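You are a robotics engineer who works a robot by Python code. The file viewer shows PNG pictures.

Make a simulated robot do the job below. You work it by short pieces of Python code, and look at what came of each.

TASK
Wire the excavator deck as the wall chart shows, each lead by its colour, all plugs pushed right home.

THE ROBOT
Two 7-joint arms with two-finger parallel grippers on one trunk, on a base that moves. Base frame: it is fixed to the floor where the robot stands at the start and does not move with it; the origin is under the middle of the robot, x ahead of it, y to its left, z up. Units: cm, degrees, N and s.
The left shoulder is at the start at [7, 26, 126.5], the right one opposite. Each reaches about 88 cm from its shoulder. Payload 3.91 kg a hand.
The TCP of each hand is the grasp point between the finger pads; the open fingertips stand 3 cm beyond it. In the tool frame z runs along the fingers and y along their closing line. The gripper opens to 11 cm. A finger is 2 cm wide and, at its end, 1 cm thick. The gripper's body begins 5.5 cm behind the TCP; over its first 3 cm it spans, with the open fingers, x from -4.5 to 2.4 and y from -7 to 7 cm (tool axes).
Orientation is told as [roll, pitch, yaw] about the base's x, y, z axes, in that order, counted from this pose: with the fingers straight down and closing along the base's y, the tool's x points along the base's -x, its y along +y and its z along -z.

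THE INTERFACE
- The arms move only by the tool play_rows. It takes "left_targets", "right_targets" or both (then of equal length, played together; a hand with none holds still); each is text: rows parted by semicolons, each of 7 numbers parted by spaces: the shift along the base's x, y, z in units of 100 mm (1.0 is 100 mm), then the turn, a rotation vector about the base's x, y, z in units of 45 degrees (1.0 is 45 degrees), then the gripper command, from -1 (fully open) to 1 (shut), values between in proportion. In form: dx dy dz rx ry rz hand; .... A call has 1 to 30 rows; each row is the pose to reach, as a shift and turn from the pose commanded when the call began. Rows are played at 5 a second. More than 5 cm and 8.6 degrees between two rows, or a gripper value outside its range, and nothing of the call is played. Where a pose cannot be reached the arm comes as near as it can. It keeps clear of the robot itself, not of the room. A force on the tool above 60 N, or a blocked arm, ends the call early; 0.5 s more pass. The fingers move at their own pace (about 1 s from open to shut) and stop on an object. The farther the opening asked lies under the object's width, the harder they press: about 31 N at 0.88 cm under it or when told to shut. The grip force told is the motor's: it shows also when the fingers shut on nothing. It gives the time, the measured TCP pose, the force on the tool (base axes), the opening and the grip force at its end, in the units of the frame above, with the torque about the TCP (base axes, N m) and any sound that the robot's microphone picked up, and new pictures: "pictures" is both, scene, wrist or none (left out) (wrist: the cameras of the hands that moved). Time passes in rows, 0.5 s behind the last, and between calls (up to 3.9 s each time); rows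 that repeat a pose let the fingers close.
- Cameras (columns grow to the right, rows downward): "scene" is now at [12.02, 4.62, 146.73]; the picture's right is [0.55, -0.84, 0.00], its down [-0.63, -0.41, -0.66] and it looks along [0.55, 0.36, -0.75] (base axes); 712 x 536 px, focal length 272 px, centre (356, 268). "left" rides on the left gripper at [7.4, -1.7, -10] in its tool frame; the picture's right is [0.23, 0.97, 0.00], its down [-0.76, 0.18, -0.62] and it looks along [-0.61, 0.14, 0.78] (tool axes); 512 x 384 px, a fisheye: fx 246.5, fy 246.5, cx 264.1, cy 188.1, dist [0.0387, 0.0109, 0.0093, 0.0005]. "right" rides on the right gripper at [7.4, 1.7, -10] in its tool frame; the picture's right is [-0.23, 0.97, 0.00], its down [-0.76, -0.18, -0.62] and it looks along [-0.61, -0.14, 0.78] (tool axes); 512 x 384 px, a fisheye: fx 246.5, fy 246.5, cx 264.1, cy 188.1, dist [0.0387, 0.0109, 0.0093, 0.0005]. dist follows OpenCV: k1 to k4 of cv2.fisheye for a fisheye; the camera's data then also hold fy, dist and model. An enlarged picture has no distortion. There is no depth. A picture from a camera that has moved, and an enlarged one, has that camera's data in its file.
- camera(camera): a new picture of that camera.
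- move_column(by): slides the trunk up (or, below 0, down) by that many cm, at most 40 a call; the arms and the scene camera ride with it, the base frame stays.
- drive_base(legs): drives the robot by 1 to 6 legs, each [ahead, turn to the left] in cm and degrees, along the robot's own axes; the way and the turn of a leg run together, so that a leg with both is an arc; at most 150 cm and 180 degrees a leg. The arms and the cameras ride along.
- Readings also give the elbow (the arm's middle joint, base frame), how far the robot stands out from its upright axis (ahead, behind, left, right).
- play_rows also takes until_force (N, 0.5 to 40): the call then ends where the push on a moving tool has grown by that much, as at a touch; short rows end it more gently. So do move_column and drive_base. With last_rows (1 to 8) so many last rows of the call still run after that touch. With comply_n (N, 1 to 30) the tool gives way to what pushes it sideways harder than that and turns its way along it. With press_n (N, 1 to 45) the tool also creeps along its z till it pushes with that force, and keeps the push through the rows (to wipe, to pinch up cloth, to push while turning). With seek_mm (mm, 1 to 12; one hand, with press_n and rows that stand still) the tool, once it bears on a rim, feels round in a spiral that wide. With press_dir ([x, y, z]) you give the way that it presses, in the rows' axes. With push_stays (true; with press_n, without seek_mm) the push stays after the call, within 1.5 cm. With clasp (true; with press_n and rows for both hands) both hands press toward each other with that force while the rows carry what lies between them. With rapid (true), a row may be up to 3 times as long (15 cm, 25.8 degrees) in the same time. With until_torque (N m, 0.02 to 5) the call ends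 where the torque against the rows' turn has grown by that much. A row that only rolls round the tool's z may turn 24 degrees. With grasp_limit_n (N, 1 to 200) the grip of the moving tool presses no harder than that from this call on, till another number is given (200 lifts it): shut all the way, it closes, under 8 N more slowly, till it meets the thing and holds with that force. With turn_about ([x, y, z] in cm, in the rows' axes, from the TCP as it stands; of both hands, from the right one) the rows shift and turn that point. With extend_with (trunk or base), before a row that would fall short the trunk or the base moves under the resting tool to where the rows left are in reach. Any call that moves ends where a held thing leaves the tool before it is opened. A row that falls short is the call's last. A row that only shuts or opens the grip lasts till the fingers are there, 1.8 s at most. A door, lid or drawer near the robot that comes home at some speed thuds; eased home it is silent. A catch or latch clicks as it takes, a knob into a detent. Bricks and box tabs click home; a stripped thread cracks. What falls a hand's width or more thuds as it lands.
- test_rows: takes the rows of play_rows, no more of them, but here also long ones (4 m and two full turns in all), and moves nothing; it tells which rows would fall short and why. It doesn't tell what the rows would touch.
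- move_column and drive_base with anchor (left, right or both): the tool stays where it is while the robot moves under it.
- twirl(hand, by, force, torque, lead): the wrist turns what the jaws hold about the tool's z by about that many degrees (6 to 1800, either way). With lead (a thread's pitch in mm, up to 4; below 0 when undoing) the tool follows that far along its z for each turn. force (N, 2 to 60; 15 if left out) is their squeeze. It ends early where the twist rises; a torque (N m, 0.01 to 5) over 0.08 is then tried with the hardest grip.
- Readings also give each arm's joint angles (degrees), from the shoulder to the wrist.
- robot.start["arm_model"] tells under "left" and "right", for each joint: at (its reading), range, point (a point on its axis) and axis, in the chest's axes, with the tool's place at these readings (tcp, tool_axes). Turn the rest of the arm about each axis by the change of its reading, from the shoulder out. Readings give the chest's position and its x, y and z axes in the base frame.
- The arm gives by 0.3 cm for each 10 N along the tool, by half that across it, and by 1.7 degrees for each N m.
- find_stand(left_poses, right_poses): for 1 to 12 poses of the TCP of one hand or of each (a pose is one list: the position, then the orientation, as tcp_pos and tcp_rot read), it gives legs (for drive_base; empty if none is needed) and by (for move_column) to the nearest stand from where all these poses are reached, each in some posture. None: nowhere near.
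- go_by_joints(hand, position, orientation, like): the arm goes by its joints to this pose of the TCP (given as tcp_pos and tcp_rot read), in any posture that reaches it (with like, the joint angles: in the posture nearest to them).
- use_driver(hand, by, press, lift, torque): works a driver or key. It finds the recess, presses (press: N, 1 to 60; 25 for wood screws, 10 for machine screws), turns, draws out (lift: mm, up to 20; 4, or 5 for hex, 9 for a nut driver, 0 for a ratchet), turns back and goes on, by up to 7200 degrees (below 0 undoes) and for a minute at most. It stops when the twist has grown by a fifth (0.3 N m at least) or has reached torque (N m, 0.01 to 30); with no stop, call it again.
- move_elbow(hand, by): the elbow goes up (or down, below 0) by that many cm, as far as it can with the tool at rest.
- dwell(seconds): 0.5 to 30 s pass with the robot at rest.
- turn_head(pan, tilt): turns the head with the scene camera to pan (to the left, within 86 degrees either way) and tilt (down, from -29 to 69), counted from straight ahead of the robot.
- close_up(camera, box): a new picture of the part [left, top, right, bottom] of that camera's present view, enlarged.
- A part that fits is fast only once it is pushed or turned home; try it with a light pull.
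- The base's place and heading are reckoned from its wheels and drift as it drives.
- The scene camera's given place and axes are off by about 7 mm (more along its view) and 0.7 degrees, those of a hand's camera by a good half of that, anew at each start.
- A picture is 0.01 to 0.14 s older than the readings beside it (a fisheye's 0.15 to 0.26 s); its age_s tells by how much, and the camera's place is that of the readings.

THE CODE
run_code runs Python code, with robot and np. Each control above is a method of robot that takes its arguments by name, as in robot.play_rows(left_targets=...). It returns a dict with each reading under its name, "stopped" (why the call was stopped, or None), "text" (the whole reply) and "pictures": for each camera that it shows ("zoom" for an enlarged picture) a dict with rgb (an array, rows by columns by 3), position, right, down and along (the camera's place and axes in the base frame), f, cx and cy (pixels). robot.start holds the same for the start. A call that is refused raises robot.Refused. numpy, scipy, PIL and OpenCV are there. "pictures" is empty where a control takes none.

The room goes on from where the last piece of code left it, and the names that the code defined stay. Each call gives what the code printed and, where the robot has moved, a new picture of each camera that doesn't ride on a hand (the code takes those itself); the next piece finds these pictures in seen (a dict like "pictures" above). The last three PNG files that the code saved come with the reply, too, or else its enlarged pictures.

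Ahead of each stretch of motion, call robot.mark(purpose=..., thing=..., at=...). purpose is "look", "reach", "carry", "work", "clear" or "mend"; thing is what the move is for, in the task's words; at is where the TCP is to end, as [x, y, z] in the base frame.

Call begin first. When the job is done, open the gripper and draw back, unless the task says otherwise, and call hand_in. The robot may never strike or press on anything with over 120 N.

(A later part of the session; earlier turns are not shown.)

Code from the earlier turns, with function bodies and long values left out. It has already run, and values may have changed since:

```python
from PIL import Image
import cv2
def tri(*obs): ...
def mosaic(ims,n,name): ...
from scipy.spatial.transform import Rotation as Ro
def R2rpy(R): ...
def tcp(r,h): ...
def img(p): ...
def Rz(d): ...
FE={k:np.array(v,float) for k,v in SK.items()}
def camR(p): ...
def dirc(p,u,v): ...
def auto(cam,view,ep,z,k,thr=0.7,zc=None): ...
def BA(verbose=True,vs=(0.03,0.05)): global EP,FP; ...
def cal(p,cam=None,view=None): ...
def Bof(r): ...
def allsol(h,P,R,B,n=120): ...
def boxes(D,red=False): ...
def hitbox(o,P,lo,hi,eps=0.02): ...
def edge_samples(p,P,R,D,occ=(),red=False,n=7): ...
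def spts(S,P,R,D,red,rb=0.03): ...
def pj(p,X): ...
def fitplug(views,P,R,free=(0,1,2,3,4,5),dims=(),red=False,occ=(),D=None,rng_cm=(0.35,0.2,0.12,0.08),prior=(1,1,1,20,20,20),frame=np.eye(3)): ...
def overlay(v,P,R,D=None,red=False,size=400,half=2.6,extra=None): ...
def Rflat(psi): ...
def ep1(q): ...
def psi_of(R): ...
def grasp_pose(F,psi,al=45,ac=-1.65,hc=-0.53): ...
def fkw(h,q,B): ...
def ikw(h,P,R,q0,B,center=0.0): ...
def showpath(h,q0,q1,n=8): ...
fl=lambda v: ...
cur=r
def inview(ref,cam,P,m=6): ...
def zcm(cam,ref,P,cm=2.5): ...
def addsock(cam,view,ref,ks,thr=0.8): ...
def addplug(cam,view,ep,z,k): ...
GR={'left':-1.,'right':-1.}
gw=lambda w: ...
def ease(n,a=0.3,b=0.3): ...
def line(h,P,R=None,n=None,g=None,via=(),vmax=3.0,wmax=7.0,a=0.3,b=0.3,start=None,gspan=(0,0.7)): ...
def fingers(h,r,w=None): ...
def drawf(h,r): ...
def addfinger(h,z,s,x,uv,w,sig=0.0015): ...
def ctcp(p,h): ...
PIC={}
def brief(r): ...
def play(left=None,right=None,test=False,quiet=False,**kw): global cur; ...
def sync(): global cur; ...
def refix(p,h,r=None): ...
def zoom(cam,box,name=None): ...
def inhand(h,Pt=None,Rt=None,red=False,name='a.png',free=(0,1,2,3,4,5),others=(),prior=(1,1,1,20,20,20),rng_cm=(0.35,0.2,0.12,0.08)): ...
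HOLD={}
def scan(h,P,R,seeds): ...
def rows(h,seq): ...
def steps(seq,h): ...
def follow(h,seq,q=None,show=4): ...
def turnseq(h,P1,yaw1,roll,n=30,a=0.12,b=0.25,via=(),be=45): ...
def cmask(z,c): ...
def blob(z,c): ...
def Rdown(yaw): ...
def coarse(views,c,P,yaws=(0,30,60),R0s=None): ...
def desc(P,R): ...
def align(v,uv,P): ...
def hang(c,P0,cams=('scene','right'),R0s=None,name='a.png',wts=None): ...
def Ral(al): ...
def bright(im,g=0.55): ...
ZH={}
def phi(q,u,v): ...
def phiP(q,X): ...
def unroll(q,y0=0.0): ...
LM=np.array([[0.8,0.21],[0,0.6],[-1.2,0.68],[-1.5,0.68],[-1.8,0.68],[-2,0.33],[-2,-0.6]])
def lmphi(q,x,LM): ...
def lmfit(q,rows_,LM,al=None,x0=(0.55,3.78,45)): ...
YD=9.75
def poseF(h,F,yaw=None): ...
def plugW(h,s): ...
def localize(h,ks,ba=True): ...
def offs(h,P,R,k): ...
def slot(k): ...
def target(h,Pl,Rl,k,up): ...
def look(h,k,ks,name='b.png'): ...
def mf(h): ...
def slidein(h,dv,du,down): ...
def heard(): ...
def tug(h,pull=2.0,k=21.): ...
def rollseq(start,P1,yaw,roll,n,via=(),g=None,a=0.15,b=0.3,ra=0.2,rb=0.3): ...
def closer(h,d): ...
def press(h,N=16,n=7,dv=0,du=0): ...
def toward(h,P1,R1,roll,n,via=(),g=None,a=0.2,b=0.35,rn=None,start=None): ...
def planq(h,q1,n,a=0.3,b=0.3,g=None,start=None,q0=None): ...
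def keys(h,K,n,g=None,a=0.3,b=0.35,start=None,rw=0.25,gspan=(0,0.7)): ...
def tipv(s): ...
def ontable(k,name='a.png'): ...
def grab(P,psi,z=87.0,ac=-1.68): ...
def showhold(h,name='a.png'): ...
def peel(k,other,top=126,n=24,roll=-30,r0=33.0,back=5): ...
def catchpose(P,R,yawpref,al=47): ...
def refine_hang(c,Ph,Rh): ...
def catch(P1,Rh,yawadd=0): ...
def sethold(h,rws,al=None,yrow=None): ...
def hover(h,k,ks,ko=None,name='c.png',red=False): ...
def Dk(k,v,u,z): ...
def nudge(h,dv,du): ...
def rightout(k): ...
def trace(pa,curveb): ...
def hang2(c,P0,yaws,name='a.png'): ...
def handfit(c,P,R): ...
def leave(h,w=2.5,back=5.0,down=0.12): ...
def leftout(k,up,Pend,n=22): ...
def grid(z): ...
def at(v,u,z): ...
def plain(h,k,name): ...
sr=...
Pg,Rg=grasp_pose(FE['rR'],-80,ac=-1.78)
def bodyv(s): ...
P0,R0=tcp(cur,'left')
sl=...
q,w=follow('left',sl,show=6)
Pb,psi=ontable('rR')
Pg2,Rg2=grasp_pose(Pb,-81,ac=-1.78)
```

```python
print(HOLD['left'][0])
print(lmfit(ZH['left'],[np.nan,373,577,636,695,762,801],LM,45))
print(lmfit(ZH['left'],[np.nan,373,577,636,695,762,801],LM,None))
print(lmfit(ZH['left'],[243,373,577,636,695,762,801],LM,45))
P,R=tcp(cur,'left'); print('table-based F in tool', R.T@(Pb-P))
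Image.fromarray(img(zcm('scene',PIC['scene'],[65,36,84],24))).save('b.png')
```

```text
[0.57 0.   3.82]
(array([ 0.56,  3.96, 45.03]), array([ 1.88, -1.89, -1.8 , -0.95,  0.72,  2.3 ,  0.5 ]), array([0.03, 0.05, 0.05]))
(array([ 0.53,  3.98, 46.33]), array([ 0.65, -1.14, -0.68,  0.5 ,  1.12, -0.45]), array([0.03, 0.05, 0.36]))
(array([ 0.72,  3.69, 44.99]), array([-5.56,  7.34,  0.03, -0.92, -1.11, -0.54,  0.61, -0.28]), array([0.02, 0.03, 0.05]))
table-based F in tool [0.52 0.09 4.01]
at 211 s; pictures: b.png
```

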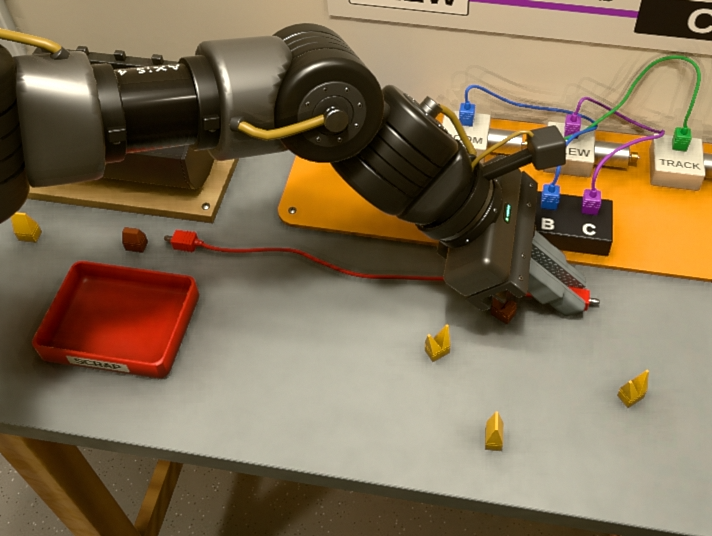

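```python
sethold('left',[np.nan,373,577,636,695,762,801],45)
s1=line('left',[63.3,45.5,128],via=[[66.6,22.5,93.5],[65.7,28,104],[64.5,37.5,112.5],[63.6,44,117],[63.3,45.5,122]],n=30,a=.22,b=.35)
print(steps(s1,'left')); play(left=s1,test=True); q,w=follow('left',s1,show=6); print(w)
for s in s1[::3]: print(s[0].round(1))
```

```text
[ 0.56  3.96 45.03] [ 1.88 -1.89 -1.8  -0.95  0.72  2.3   0.5 ]
[0.61 0.   3.87]
(30, np.float64(2.4944612115290914), np.float64(3.941464699121216e-15))
every row is in reach
5 [67. 22. 93.] [  72.   21.  -89.   86.  -45.    7. -121.] 0.0
11 [ 66.  29. 105.] [  83.   31.  -83.   98.  -54.   14. -112.] 0.0
17 [ 64.  40. 114.] [  93.   44.  -80.   98.  -62.   29. -116.] 0.0
23 [ 63.  46. 124.] [ 106.   46.  -80.   90.  -73.   41. -121.] 0.0
29 [ 63.  46. 128.] [ 111.   44.  -81.   86.  -77.   44. -122.] 0.0
7.410277554111076
[67.4 19.3 87.2]
[67.1 20.5 89.6]
[66.5 23.2 94.9]
[ 65.9  26.3 101.3]
[ 65.4  30.5 107. ]
[ 64.7  36.  111.6]
[ 63.9  42.3 115.3]
[ 63.3  45.3 120.7]
[ 63.3  45.6 125.2]
[ 63.3  45.5 127.6]
at 211 s; pictures: scene
```

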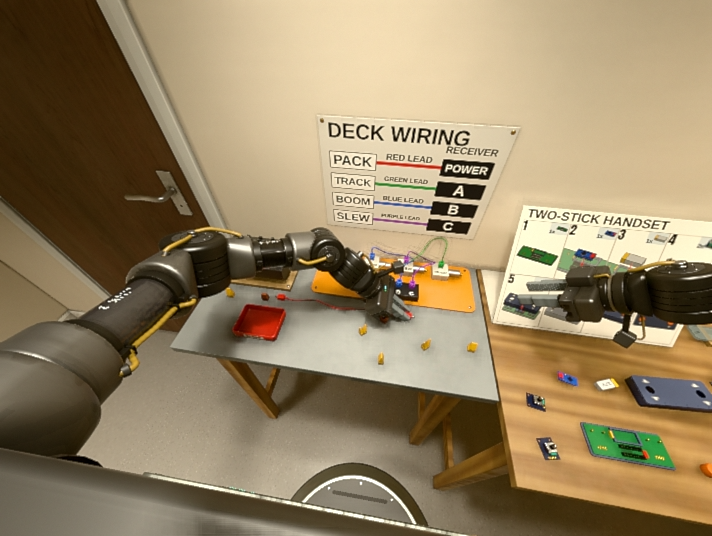

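```python
robot.mark(purpose='carry',thing='red lead, lifted from the table by its first plug',at=[63.3,45.5,128])
play(left=s1)
Image.fromarray(img(zcm('scene',PIC['scene'],[62,47,100],24))).save('b.png')
s2=turnseq('left',[64.5,31,125.5],-38,-180,n=30,a=.08,b=.17)
print(steps(s2,'left'))
```

```text
left [ 63.3   45.54 127.87] [ 0.4 45.  99.2] F [0.4, 0.4, -0.1] w 1.29 g 31.0 q [ 115.   45.  -89.   88.  -69.   47. -118.]
right [ 69.98  -7.06 102.2 ] [ -0.2 -47.4  65.5] F [-0.9, 0.8, -0.1] w 3.59 g 0.1 q [ 74.  72. -82. 116. -39.   3.  77.]
t 217.6 stopped None chest [13.41, 14.14, 126.39] []
(30, np.float64(0.5623635944181985), np.float64(8.08341844861829))
at 219 s; pictures: scene, b.png
```

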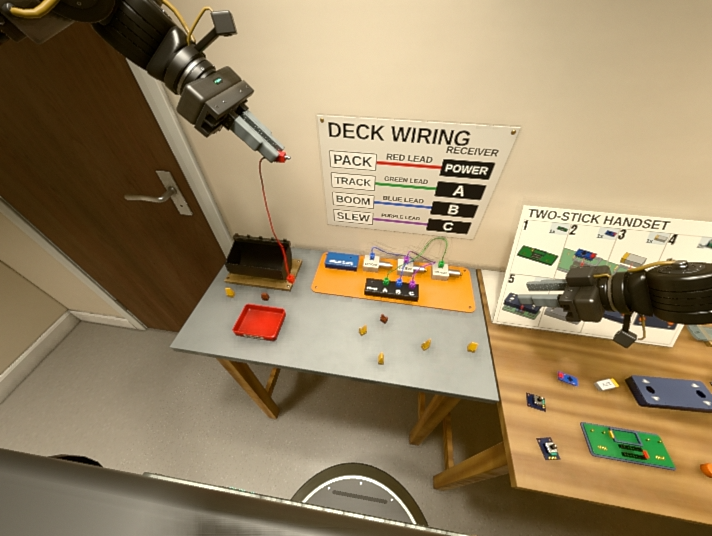

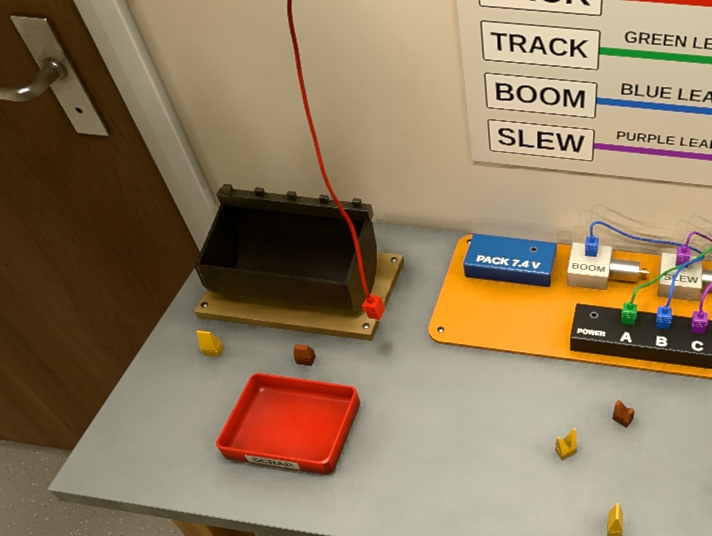

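```python
ps=line('left',[64.5,31,125.5],n=30,a=0.4,b=0.5)
s2=[(p[0],s[1],s[2]) for p,s in zip(ps,s2)]
print(steps(s2,'left')); r=robot.test_rows(left_targets=rows('left',s2)); print(r['text']); q,w=follow('left',s2,show=5); print(w)
```

```text
(30, np.float64(0.8958388571807435), np.float64(8.08341844861829))
every row is in reach
4 [ 63.  45. 128.] [111.  46. -81.  93. -70.  40. -83.] 0.0
9 [ 64.  42. 127.] [106.  46. -73. 100. -69.  29. -35.] 0.0
14 [ 64.  38. 127.] [103.  42. -69. 107. -69.  17.  14.] 0.0
19 [ 64.  34. 126.] [102.  37. -66. 112. -71.   6.  61.] 0.0
24 [ 64.  32. 126.] [102.  32. -66. 115. -75.  -2. 108.] 0.0
29 [ 64.  31. 126.] [103.  30. -66. 117. -77.  -5. 131.] 0.0
6.538362776451152
at 219 s; pictures: scene
```

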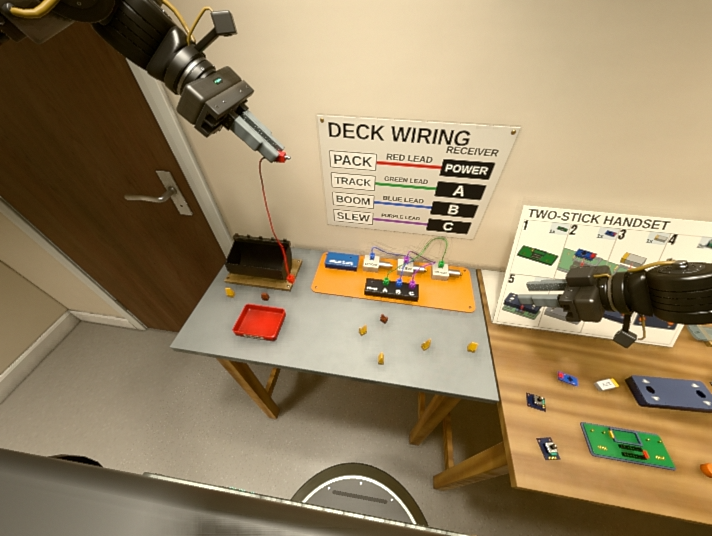

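```python
robot.mark(purpose='carry',thing='red lead, first plug turned tip-down, free plug brought to the right hand',at=[64.5,31,125.5])
play(left=s2)
mosaic([img(zcm('scene',PIC['scene'],[66,27,105],24)),PIC['right']['rgb']],2,'b.png') if False else Image.fromarray(img(zcm('scene',PIC['scene'],[66,27,105],24))).save('b.png')
Image.fromarray(PIC['right']['rgb']).save('c.png')
```

```text
left [ 64.4   30.9  125.53] [ -0.1 -44.9 -38.3] F [-0.2, -0.2, -0.4] w 1.29 g 30.7 q [108.  32. -73. 117. -71.  -4. 132.]
right [ 69.99  -7.07 102.19] [ -0.2 -47.4  65.4] F [-0.6, 0.1, 1.1] w 3.59 g 0.0 q [ 74.  72. -82. 116. -40.   3.  77.]
t 225.1 stopped None chest [13.52, 14.1, 126.18] []
at 227 s; pictures: scene, b.png, c.png
```

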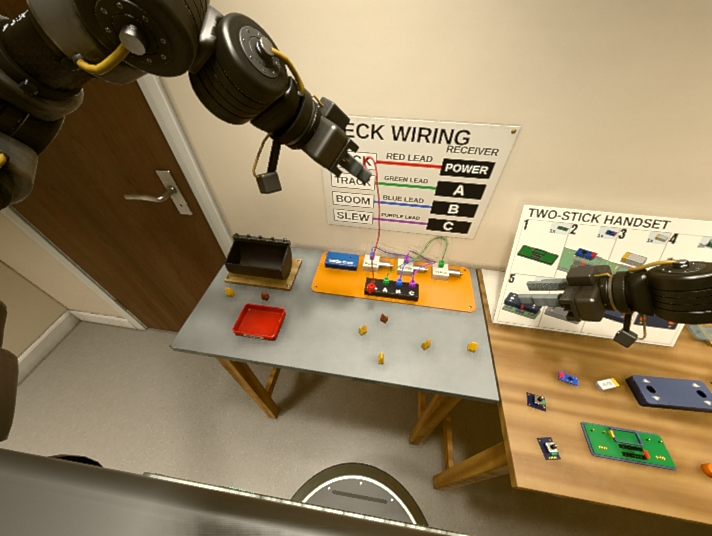

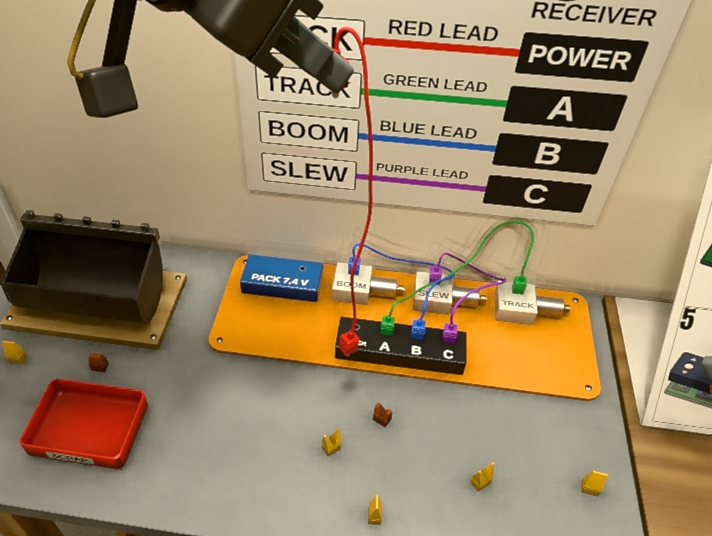

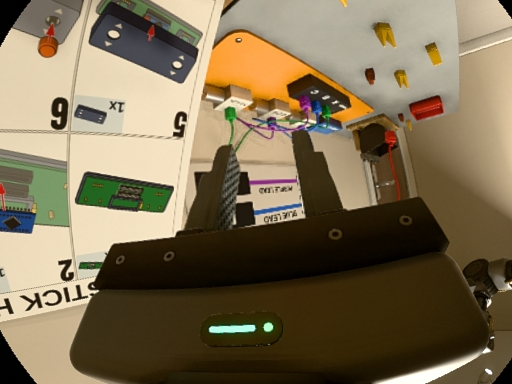

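```python
sync()
P0,e=tri((cal(PIC['scene'],'scene'),371,289),(cal(PIC['right'],'right'),390,138)); print(P0,e)
Ph,Rh=hang2('r',P0,(30,50,70,90,110))
```

```text
[64.64 26.66 95.53] [0.16, 0.16]
blob [66.05 26.56 94.9 ] [0.03, 0.03]
30 P [66.04 26.64 93.85] axis [ 0.    0.07 -1.  ] tilt 3.9 yaw 53.3 0.0048
50 P [66.03 26.59 93.85] axis [ 0.    0.06 -1.  ] tilt 3.6 yaw 53.5 0.0059
70 P [66.08 26.61 93.84] axis [ 0.01  0.05 -1.  ] tilt 2.9 yaw 54.0 0.0087
90 P [65.93 26.56 93.8 ] axis [-0.11 -0.   -0.99] tilt 6.0 yaw 93.1 0.0156
110 P [66.05 26.52 93.85] axis [ 0.04 -0.02 -1.  ] tilt 2.8 yaw 116.2 0.0125
at 228 s; pictures: a.png
```

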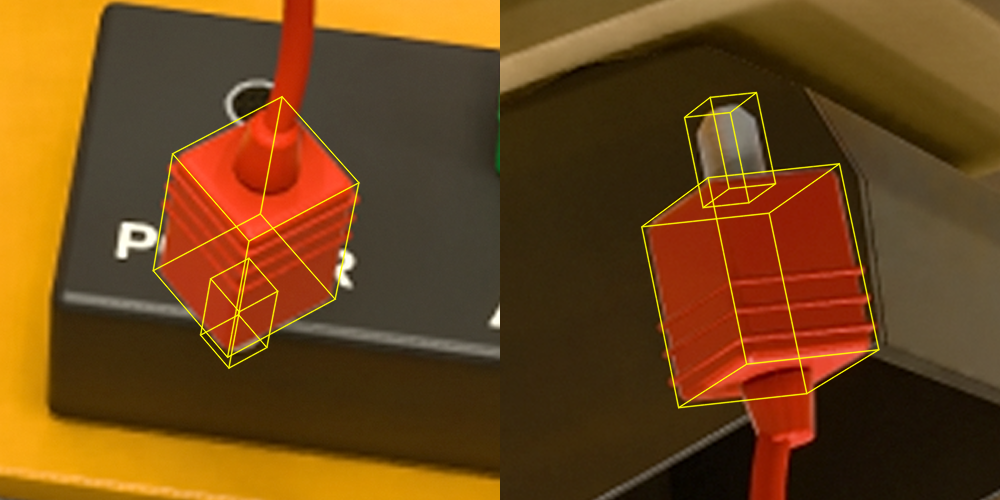

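```python
Pc,Rc,Rh=catchpose(Ph,Rh,60); print(Pc,R2rpy(Rc))
sr=line('right',Pc-3*Rc[:,2],Rc,g=gw(3.6),via=[Pc-7*Rc[:,2]+[0.4,-4,-1]],a=0.3,b=0.5)
print(steps(sr,'right'))
for s in sr: print(s[0].round(1),R2rpy(s[1]).round(0))
r=robot.test_rows(right_targets=rows('right',sr)); print(r['text']); q,w=follow('right',sr,show=5); print(w)
```

```text
[64.92 24.92 96.91] [  3.06 -46.19  51.25]
(18, np.float64(3.068070525661291), np.float64(1.116811635694013))
[ 69.9  -6.8 102.2] [ -0. -47.  65.]
[ 69.5  -6.  102.2] [ -0. -47.  65.]
[ 68.8  -4.7 102.2] [  0. -47.  64.]
[ 67.9  -2.9 102.3] [  0. -47.  64.]
[ 66.7  -0.6 102.3] [  0. -47.  62.]
[ 65.5   2.2 102.3] [  1. -47.  61.]
[ 64.4   5.  102.2] [  1. -47.  60.]
[ 63.5   7.8 102.1] [  1. -47.  58.]
[ 62.8  10.6 101.8] [  2. -47.  57.]
[ 62.5  13.2 101.4] [  2. -47.  56.]
[ 62.4  15.6 101. ] [  2. -47.  55.]
[ 62.5  17.6 100.6] [  2. -46.  54.]
[ 62.8  19.3 100.1] [  3. -46.  53.]
[63.1 20.7 99.7] [  3. -46.  52.]
[63.3 21.7 99.4] [  3. -46.  52.]
[63.5 22.5 99.2] [  3. -46.  52.]
[63.7 23.  99. ] [  3. -46.  51.]
[63.7 23.1 99. ] [  3. -46.  51.]
every row is in reach
4 [ 67.  -1. 102.] [ 74.  66. -82. 126. -40. -12.  89.] 0.0
9 [ 62.  13. 101.] [ 77.  41. -86. 132. -50. -38. 116.] 0.0
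14 [63. 22. 99.] [ 77.  26. -89. 121. -53. -44. 123.] 0.02
11.065291115970439
at 228 s; pictures: scene
```

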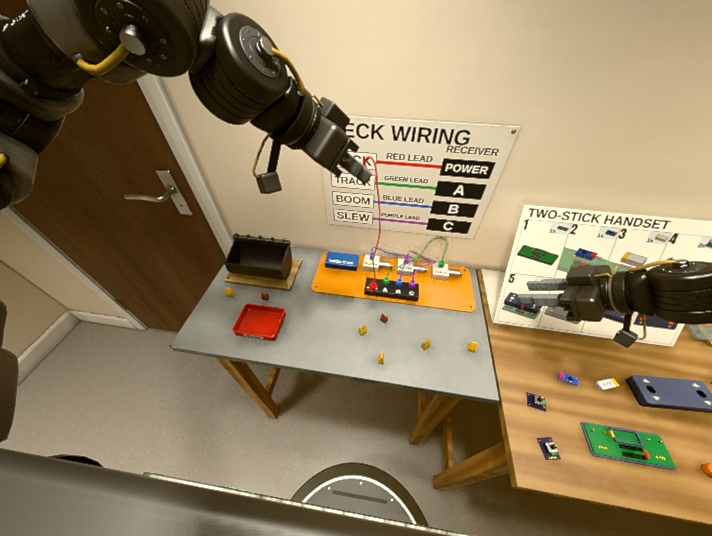

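```python
robot.mark(purpose='reach',thing='red lead, second (hanging) plug',at=fl(Pc))
play(right=sr)
P1,R1=handfit('r',Ph,Rh)
Image.fromarray(overlay(cal(zcm('right',PIC['right'],P1+[0,0,1],3.5)),P1,R1,red=True,size=600,half=3.4,extra=drawf('right',cur))).save('a.png')
```

```text
left [ 64.4   30.91 125.54] [ -0.1 -44.9 -38.4] F [0.9, 0.5, -0.5] w 1.29 g 30.8 q [107.  32. -73. 117. -71.  -4. 131.]
right [63.63 23.04 99.16] [  3.1 -46.3  51. ] F [0.6, 0.2, 0.2] w 3.59 g 0.1 q [ 76.  24. -88. 119. -53. -44. 123.]
t 231.5 stopped None chest [13.52, 14.11, 126.22] []
P [66.41 26.51 93.97] axis [ 0.01  0.05 -1.  ] tilt 2.9 yaw 54.0 0.0039
at 231 s; pictures: scene, a.png
```

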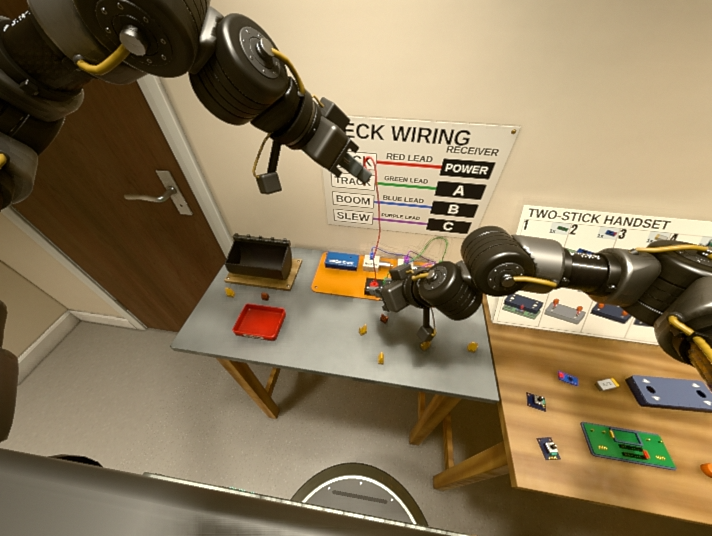

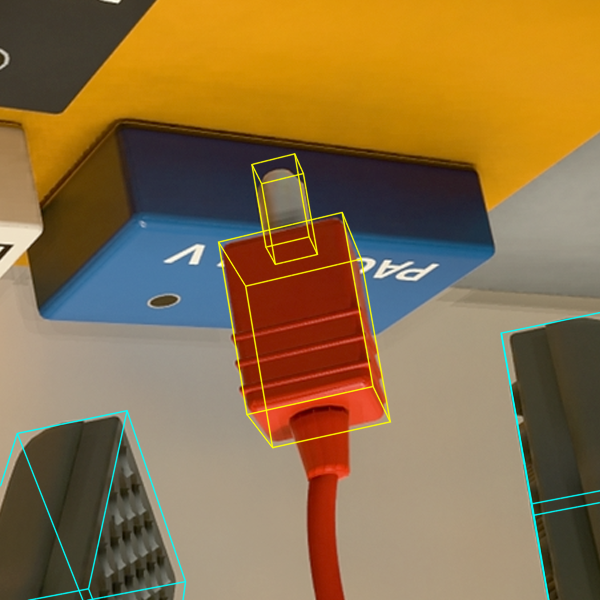

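```python
res=[]
for i in range(3):
    sync(); P1,R1=handfit('r',P1,R1); res.append(P1)
zs=cal(zcm('scene',PIC['scene'],P1+[0,0,1],3.5)); zl=cal(zcm('left',PIC['left'],P1+[0,0,1],3.5))
mosaic([overlay(zs,P1,R1,red=True,size=500),overlay(zl,P1,R1,red=True,size=500)],2,'a.png')
```

```text
P [66.39 26.51 94.  ] axis [ 0.    0.04 -1.  ] tilt 2.2 yaw 53.9 0.004
P [66.36 26.5  94.03] axis [-0.    0.03 -1.  ] tilt 1.8 yaw 53.8 0.004
P [66.33 26.48 94.05] axis [-0.    0.02 -1.  ] tilt 1.4 yaw 53.8 0.0033
at 231 s; pictures: a.png
```

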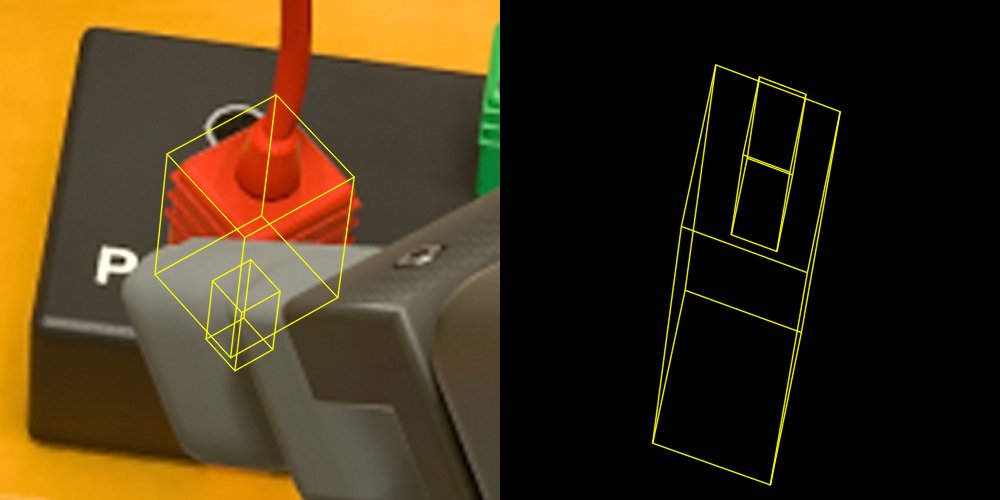

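```python
Pm=(res[0]+res[2])/2
Rm=Ro.from_matrix([Rh,R1]).mean().as_matrix()
print(desc(Pm,Rm))
catch(Pm,Rm)
```

```text
P [66.36 26.49 94.02] axis [ 0.    0.05 -1.  ] tilt 2.6 yaw 53.6
left [ 64.4   30.93 125.54] [ -0.1 -44.9 -38.4] F [0.6, -0.4, -0.1] w 1.29 g 31.0 q [107.  32. -73. 117. -71.  -4. 131.]
right [65.27 24.74 97.02] [  2.  -45.1  52.3] F [0.3, -0.2, 0.3] w 1.3 g 30.9 q [ 75.  22. -90. 112. -48. -43. 116.]
t 233.5 stopped None chest [13.4, 14.09, 126.32] []
at 234 s; pictures: scene, a.png
```

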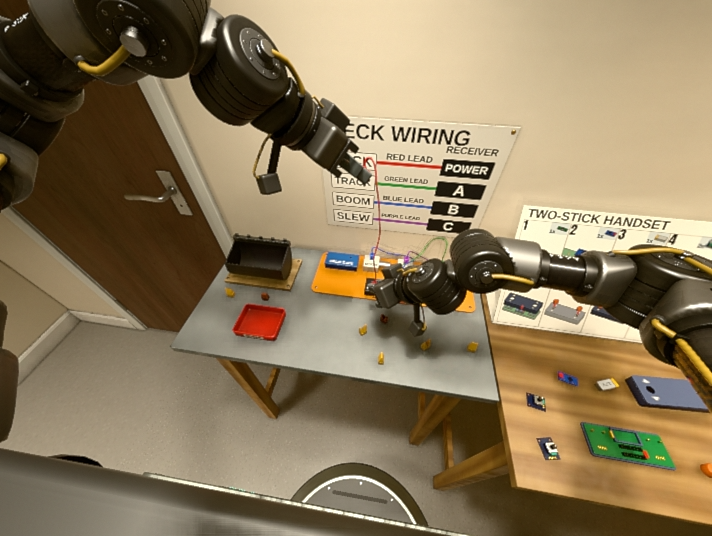

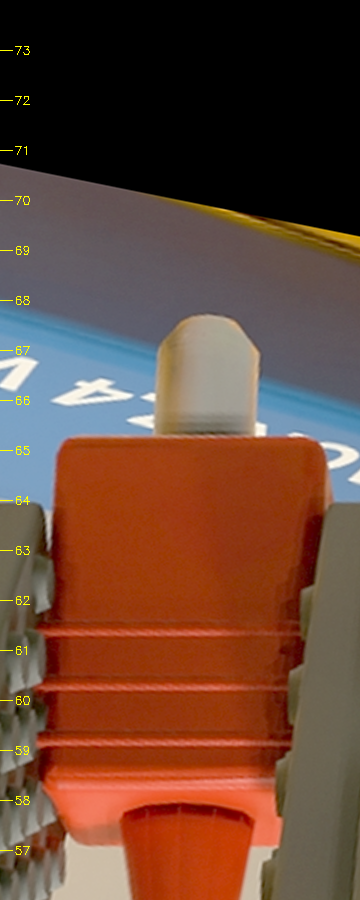

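```python
x,f,sd=lmfit(ZH['right'],[np.nan,436,630,686,741,803,845],LM); print(x,f,sd)
# tip landmark for the red plug, taken from the left hand's (known 45 deg) hold
xl=lmfit(ZH['left'],[np.nan,373,577,636,695,762,801],LM,45)[0]
for tl in (0.9,0.95,1.0,1.05):
    L2=LM.copy(); L2[0]=[tl,0.12]; print(tl,lmfit(ZH['left'],[243,373,577,636,695,762,801],L2)[:2], lmfit(ZH['right'],[315,436,630,686,741,803,845],L2)[:2])
P,R=tcp(cur,'right'); print(R.T@(Pm-P))
```

```text
[ 0.73  3.78 47.97] [ 0.11 -0.54  0.12  0.67 -0.5   0.13] [0.03 0.05 0.38]
0.9 (array([ 0.62,  3.85, 45.36]), array([-2.35,  3.88, -0.86, -1.12, -0.63,  0.28,  0.8 ])) (array([ 0.81,  3.66, 47.11]), array([-1.97,  2.85, -0.3 , -0.25, -0.28, -1.22,  1.18]))
0.95 (array([ 0.55,  3.95, 46.13]), array([-0.48,  1.32, -1.08, -0.77,  0.26,  0.94, -0.19])) (array([ 0.74,  3.77, 47.88]), array([-0.21,  0.42, -0.51,  0.08,  0.57, -0.58,  0.25]))
1.0 (array([ 0.48,  4.05, 46.88]), array([ 1.28, -1.19, -1.29, -0.42,  1.15,  1.62, -1.15])) (array([ 0.66,  3.87, 48.64]), array([ 1.45, -1.96, -0.72,  0.41,  1.41,  0.06, -0.65]))
1.05 (array([ 0.41,  4.15, 47.64]), array([ 2.95, -3.64, -1.49, -0.07,  2.03,  2.29, -2.07])) (array([ 0.59,  3.97, 49.4 ]), array([ 3.02, -4.29, -0.91,  0.75,  2.24,  0.7 , -1.51]))
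[0.68 0.08 3.58]
at 234 s; pictures: none, as the robot has not moved
```

```python
x,f,sd=lmfit(ZH['right'],[np.nan,436,630,686,741,803,845],LM,47); print(x,f)
HOLD['right']=(np.array([x[0],-0.03,x[1]]),Ral(47)); closer('right',0.06)
Pl,Rl=poseF('left',FE['PACK']+[0,0,1.85]); print(Pl,R2rpy(Rl))
Pr,Rr=poseF('right',[69,19,95.5],45); print(Pr,R2rpy(Rr))
sl=line('left',Pl,Rl,via=[[70,35,111],Pl+[-1.6,-0.2,6]],n=24,a=0.3,b=0.5)
P0,R0=tcp(cur,'right'); sr=[(P0,R0,1.0)]*3+line('right',Pr,Rr,n=14,a=0.4,b=0.4)
print(steps(sl,'left'),steps(sr,'right'))
for i,s in enumerate(sl):
    t=sr[min(i,len(sr)-1)]; Fl=s[0]+s[1]@HOLD['left'][0]; Fr=t[0]+t[1]@HOLD['right'][0]
    if i%2: print(i,Fl.round(1),Fr.round(1),round(np.linalg.norm(Fl-Fr),1))
r=robot.test_rows(left_targets=rows('left',sl),right_targets=rows('right',sr+[sr[-1]]*(len(sl)-len(sr)))); print(r['text'])
print(follow('left',sl,show=4)); print(follow('right',sr,show=4))
```

```text
[ 0.75  3.77 47.02] [ 0.99 -1.05 -0.66 -0.34 -0.8   2.03  0.33]
[ 0.78 -0.03  3.71]
[78.76 37.28 92.04] [ -0.   -44.97   9.75]
[67.59 17.63 98.75] [ -0. -43.  45.]
(24, np.float64(2.610843030427916), np.float64(3.344755269413598)) (17, np.float64(0.9108444225935662), np.float64(1.0824718264691424))
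1 [ 66.4  29.7 121.7] [66.5 26.5 93.9] 28.0
3 [ 67.1  30.4 119.7] [66.5 26.4 93.9] 26.2
5 [ 68.3  31.5 116.4] [66.7 25.7 94. ] 23.2
7 [ 70.1  33.  112. ] [67.1 24.5 94.3] 19.9
9 [ 72.4  34.4 107.4] [67.7 22.7 94.7] 17.9
11 [ 75.1  35.6 103. ] [68.3 21.  95.1] 18.0
13 [77.6 36.5 99. ] [68.8 19.7 95.3] 19.3
15 [79.2 37.1 95.5] [69.  19.1 95.5] 20.7
17 [80.1 37.4 92.7] [69.  19.  95.5] 21.7
19 [80.7 37.5 90.6] [69.  19.  95.5] 22.5
21 [80.9 37.6 89.3] [69.  19.  95.5] 23.0
23 [81.  37.7 88.9] [69.  19.  95.5] 23.2
every row is in reach
3 [ 65.  32. 123.] [105.  32. -75. 118. -71.  -9. 133.] 0.0
7 [ 68.  34. 115.] [ 97.  32. -81. 117. -70. -23. 138.] 0.0
11 [ 73.  36. 106.] [ 88.  28. -87. 107. -64. -37. 138.] 0.0
15 [77. 37. 99.] [ 81.  23. -90.  93. -57. -45. 136.] 0.0
19 [78. 37. 94.] [ 77.  19. -93.  85. -51. -49. 136.] 0.02
23 [79. 37. 92.] [ 75.  18. -94.  82. -49. -50. 136.] 0.0
(array([ 75.21,  17.73, -93.77,  82.17, -49.35, -50.3 , 135.67]), np.float64(12.936440278053382))
3 [65. 25. 97.] [ 75.  22. -90. 112. -48. -43. 116.] 0.0
7 [66. 23. 97.] [ 76.  23. -90. 114. -51. -43. 120.] 0.01
11 [67. 20. 98.] [ 78.  27. -90. 116. -55. -44. 126.] 0.01
15 [68. 18. 99.] [ 79.  28. -90. 118. -57. -44. 129.] 0.0
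(array([ 78.86,  28.33, -89.8 , 117.75, -57.53, -43.58, 129.26]), np.float64(26.24932006053089))
at 234 s; pictures: scene
```

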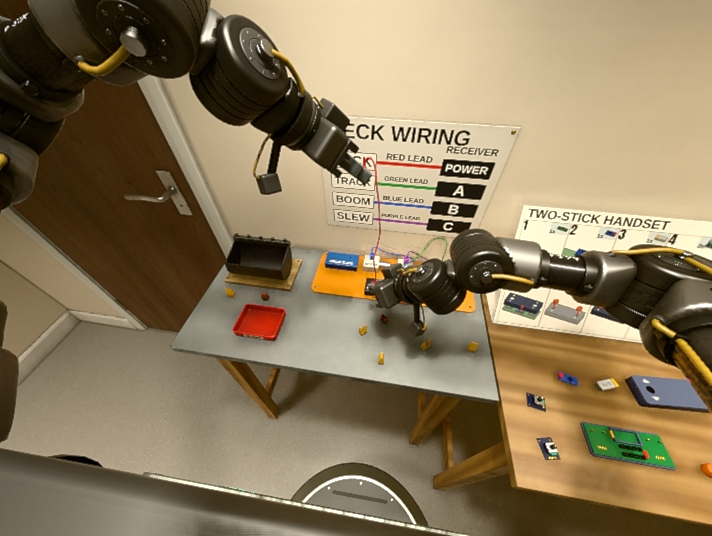

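```python
robot.mark(purpose='carry',thing='red lead, first plug to the PACK socket',at=fl(Pl))
play(left=sl,right=sr)
Image.fromarray(img(zcm('scene',PIC['scene'],[76,28,92],18))).save('a.png')
mosaic([PIC['left']['rgb'],PIC['right']['rgb']],2,'b.png')
plain('left','PACK','c.png')
```

```text
left [78.83 37.26 92.04] [  0.3 -45.2   9.7] F [0.5, -0.5, 0.4] w 1.29 g 31.1 q [ 75.  17. -94.  82. -49. -51. 136.]
right [67.48 17.67 98.7 ] [  0.1 -42.7  45. ] F [0.2, -0.6, -0.7] w 1.3 g 30.9 q [ 79.  28. -90. 118. -58. -44. 129.]
t 238.6 stopped None chest [13.45, 14.1, 126.54] []
at 239 s; pictures: scene, a.png, b.png, c.png
```

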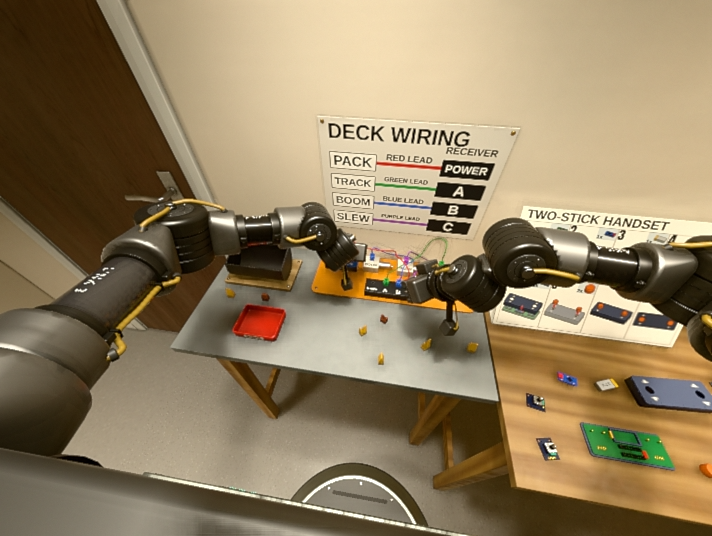

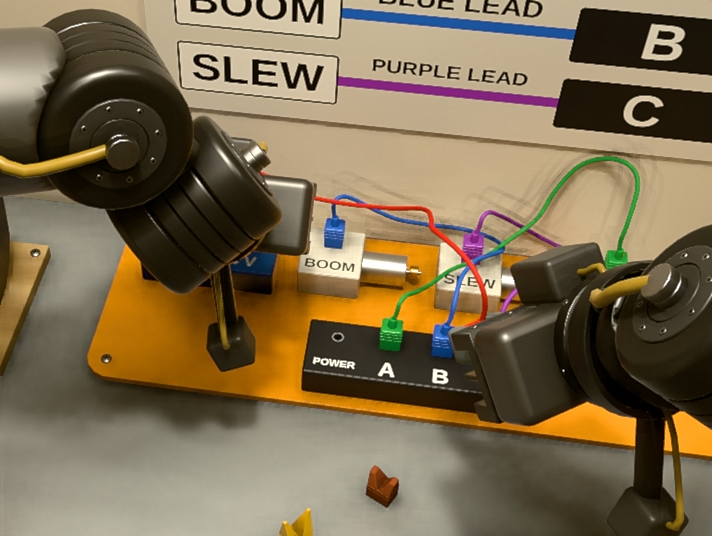

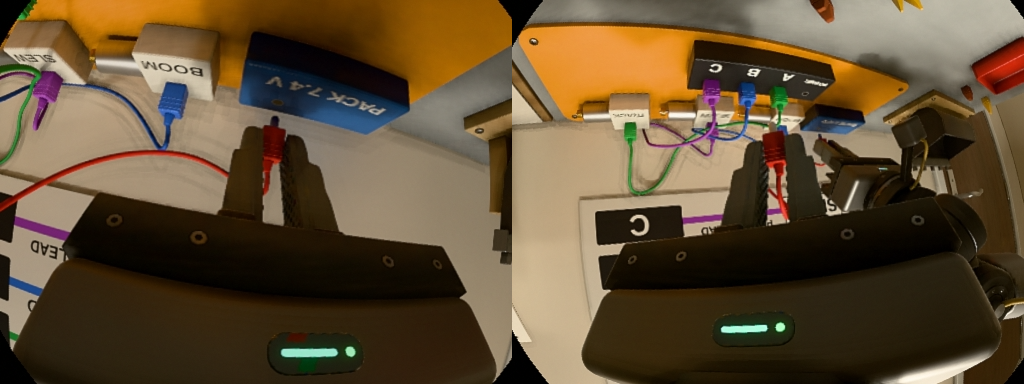

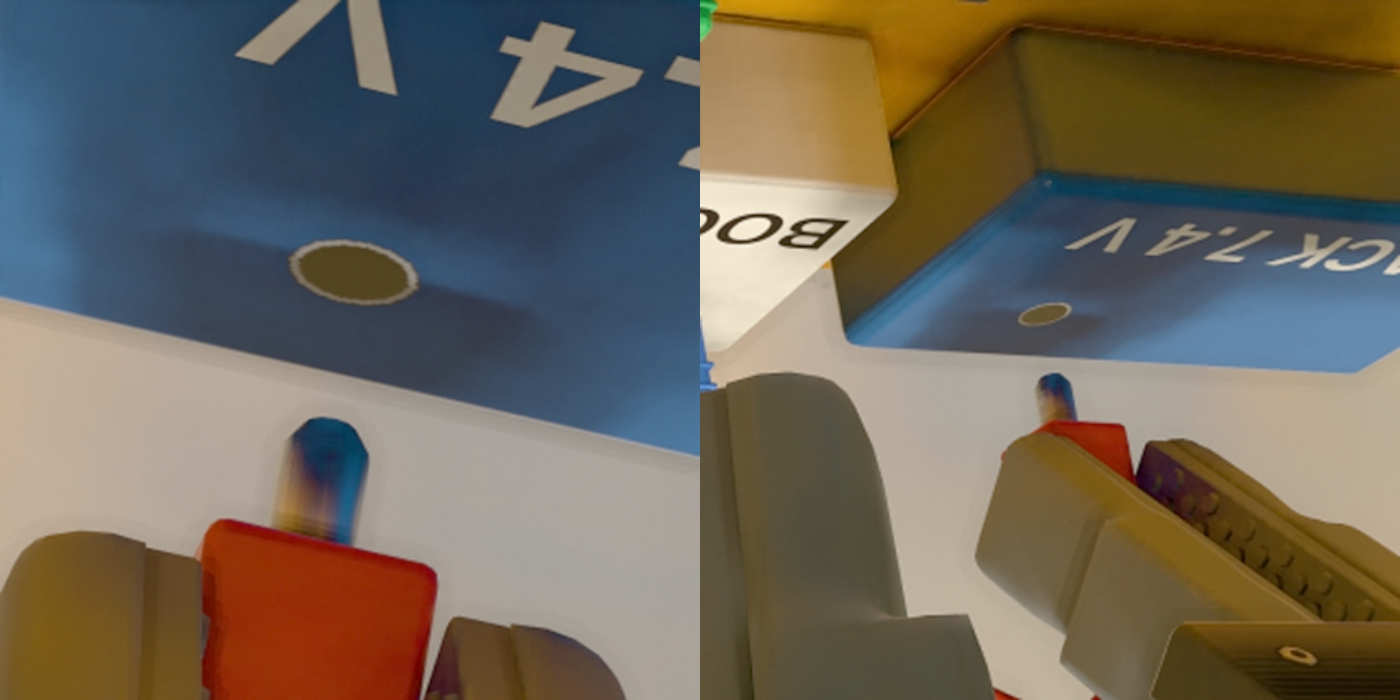

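```python
def difftri(h,k,pl,pr):
    # pl,pr: {name:(u,v)} in the 700px 'plain' pictures of own and other camera
    o='left' if h=='right' else 'right'; C=FE[k]+[0,0,0.6]; out={}
    zs=[cal(zcm(c,PIC[c],C,2.0)) for c in(h,o)]
    for n in pl:
        a=[]
        for z,p in zip(zs,(pl[n],pr[n])):
            H,W=z['rgb'].shape[:2]; a.append((z,(p[0]+.5)*W/700-.5,(p[1]+.5)*H/700-.5))
        out[n],e=tri(*a); print(n,out[n],e)
    return out
z=zcm('left',PIC['left'],FE['PACK']+[0,0,0.6],2.0); print(z['rgb'].shape, img(z).shape)
o=difftri('left','PACK',{'s':(354,272),'t':(331,424),'b':(316,535)},{'s':(344,314),'t':(351,377),'b':(358,424)})
print('tip-socket',Rz(-YD)@(o['t']-o['s']),'base',Rz(-YD)@(o['b']-o['s']))
try: d=hover('left','PACK',['PACK'],['PACK','POWER'],red=True); print(d)
except Exception as e: print('hover fail',repr(e))
```

```text
(512, 512, 3) (512, 512, 3)
s [80.87 37.58 87.1 ] [0.0, 0.0]
t [81.01 37.63 87.99] [0.0, 0.0]
b [81.08 37.68 88.67] [0.01, 0.01]
tip-socket [0.14 0.03 0.89] base [0.22 0.06 1.57]
L50 PACK 0.59 [81.03 37.62 87.02] | 
hover fail KeyError('L50')
at 239 s; pictures: 892_zoom.png, 893_zoom.png, 894_zoom.png
```

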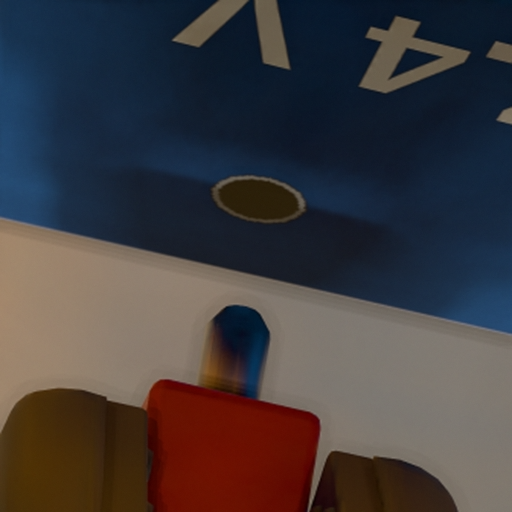

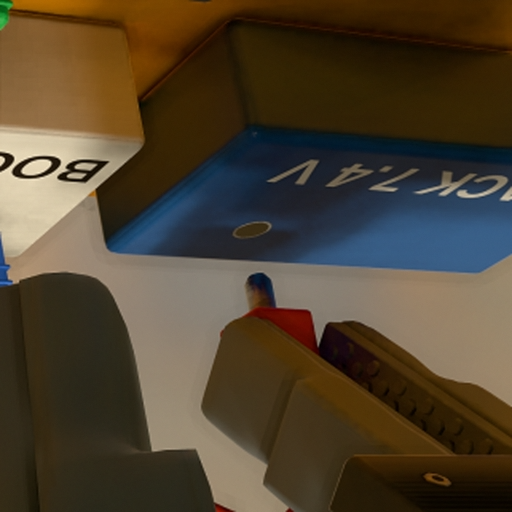

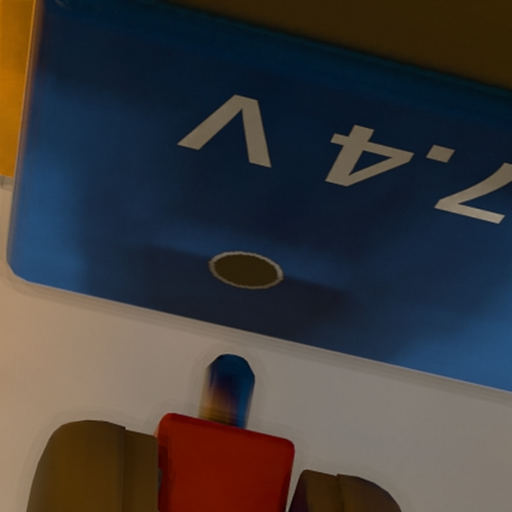

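```python
def axisview(h,k,S,name='a.png',dv=(0,),sz=800,half=1.7):
    o='left' if h=='right' else 'right'; ims=[]
    for c in(h,o):
        z=cal(zcm(c,PIC[c],S+[0,0,1.0],2.0)); Rc=camR(z)
        pr=lambda P:(lambda q:np.array([z['cx']+z['f']*q[0]/q[2],z['cy']+z['f']*q[1]/q[2]]))(Rc.T@(np.array(P)-z['position']))
        c0=pr(S+[0,0,0.9]); sc=z['f']/np.linalg.norm(S-z['position']); k_=sz/(2*half*sc)
        M=np.array([[k_,0,sz/2-k_*c0[0]],[0,k_,sz/2-k_*c0[1]]]); im=cv2.warpAffine(bright(img(z),0.65),M,(sz,sz),flags=cv2.INTER_CUBIC)
        T=lambda P:tuple(int(round(t)) for t in M@np.r_[pr(P),1])
        d=S-z['position']; e=np.cross(d,[0,0,1]); e/=np.linalg.norm(e)
        for s in(-0.27,0,0.27): cv2.line(im,T(S+s*e),T(S+s*e+[0,0,2.2]),(255,255,0) if s else (0,255,255),1,cv2.LINE_AA)
        for t in(0,0.5,1,1.5,2): cv2.circle(im,T(S+[0,0,t]),2,(0,255,0),-1)
        ims.append(im); print(c,'px/cm',round(sz/2/half),'view dir',(Rz(-YD)@d/np.linalg.norm(d)).round(2))
    mosaic(ims,2,name)
axisview('left','PACK',o['s'])
```

```text
left px/cm 235 view dir [ 0.88  0.13 -0.45]
right px/cm 235 view dir [ 0.72  0.6  -0.36]
at 239 s; pictures: a.png
```

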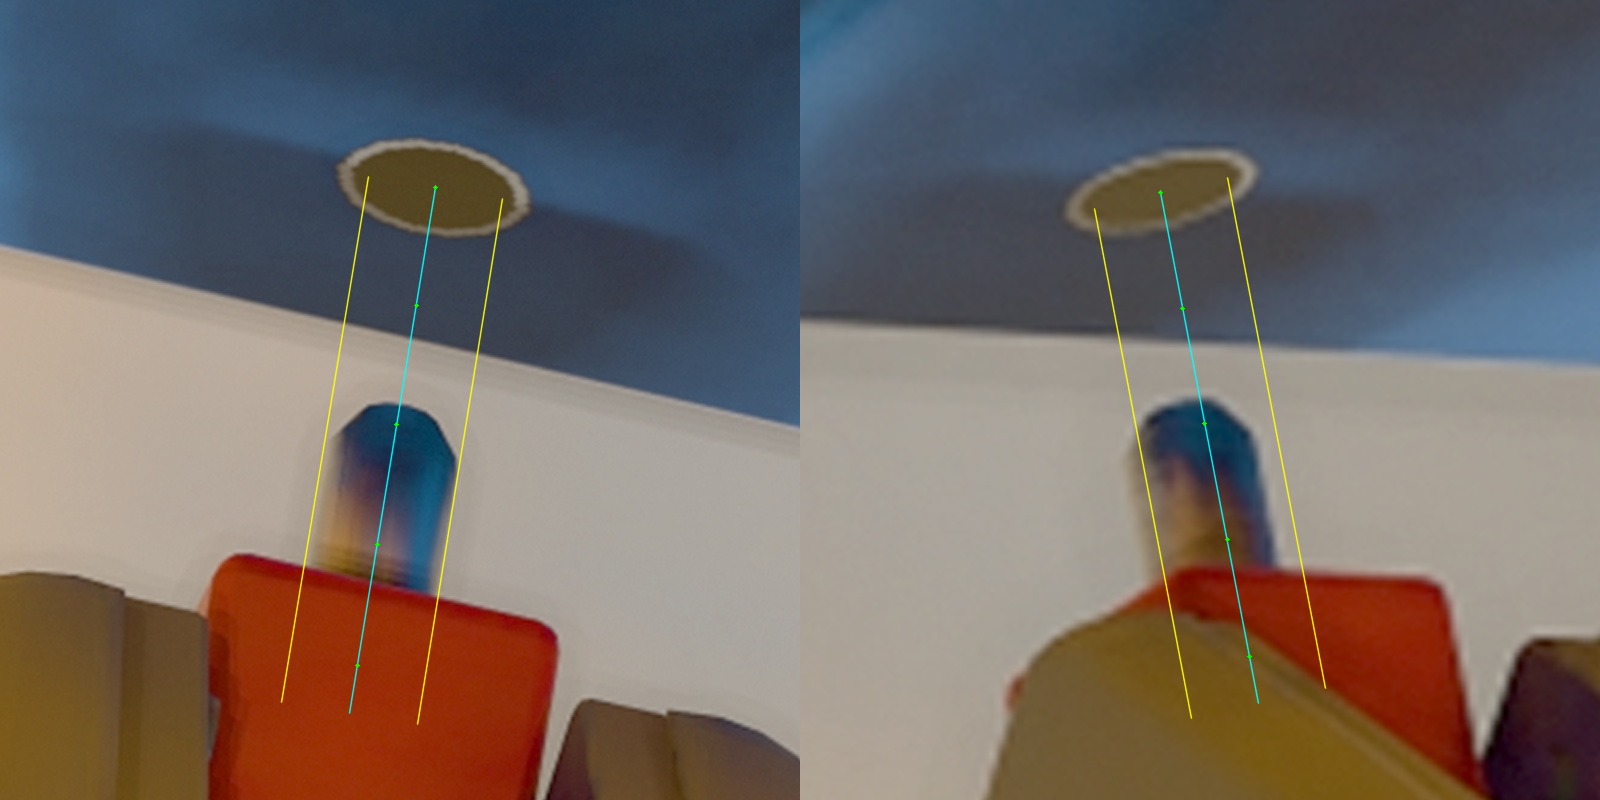

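```python
Ps=tcp(cur,'left')[0]
robot.mark(purpose='work',thing='red plug, pushed into the PACK socket',at=fl(Ps+[-0.12,-0.04,-1.85]))
slidein('left',-0.12,-0.02,1.7)
plain('left','PACK','c.png')
```

```text
slide [-0.16 -0.02 -0.94] [0.2, -0.5, -0.8] stopped in row 9 (left hand): the force on the tool changed by as much as was asked; the commanded pose now lies on the row's line, as far along as the tool got []
at 241 s; pictures: scene, c.png
```

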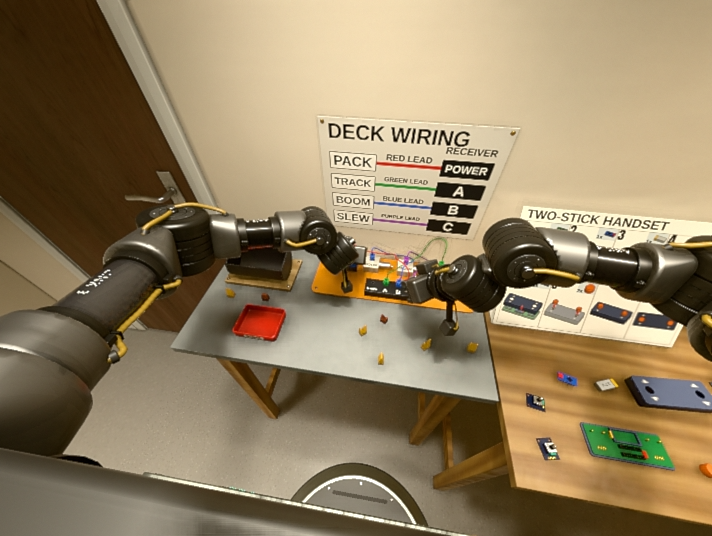

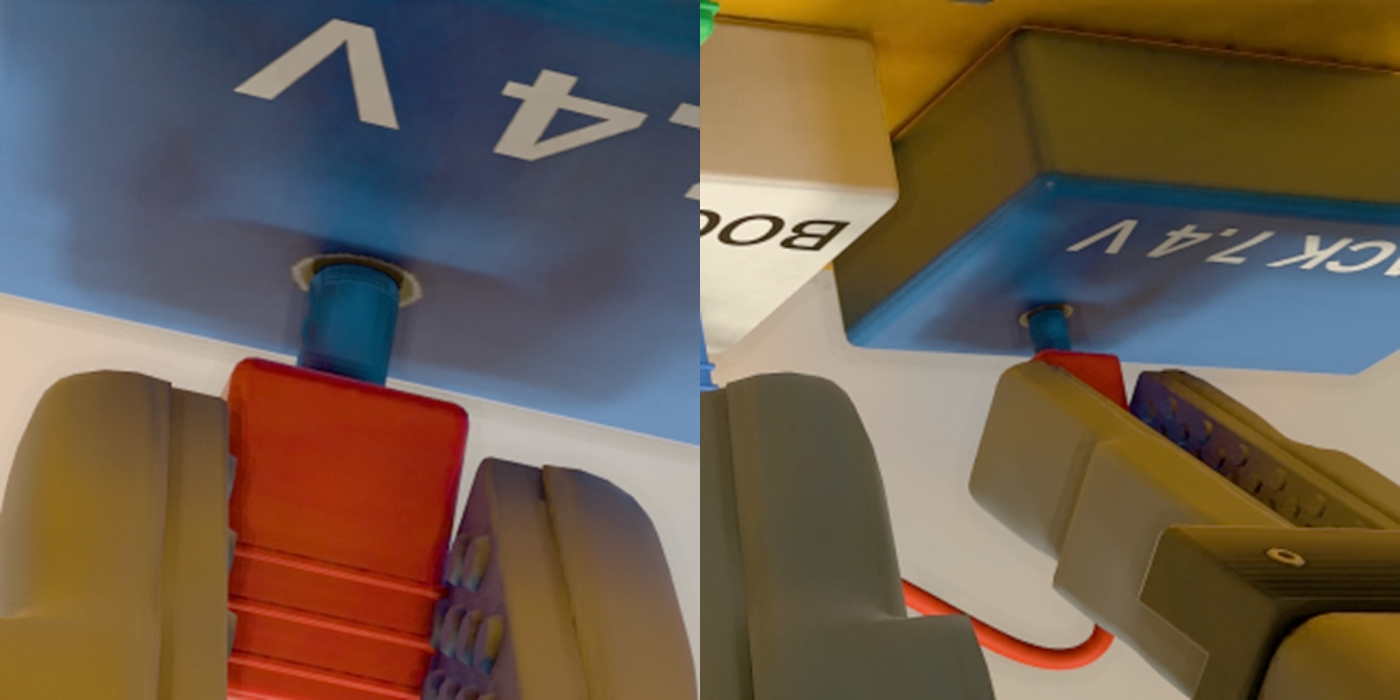

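```python
press('left',n=9)
plain('left','PACK','c.png')
```

```text
press [ 0.    0.04 -0.93] [0.6, 3.1, 16.7] None ['heard: snap']
at 243 s; pictures: scene, c.png
```

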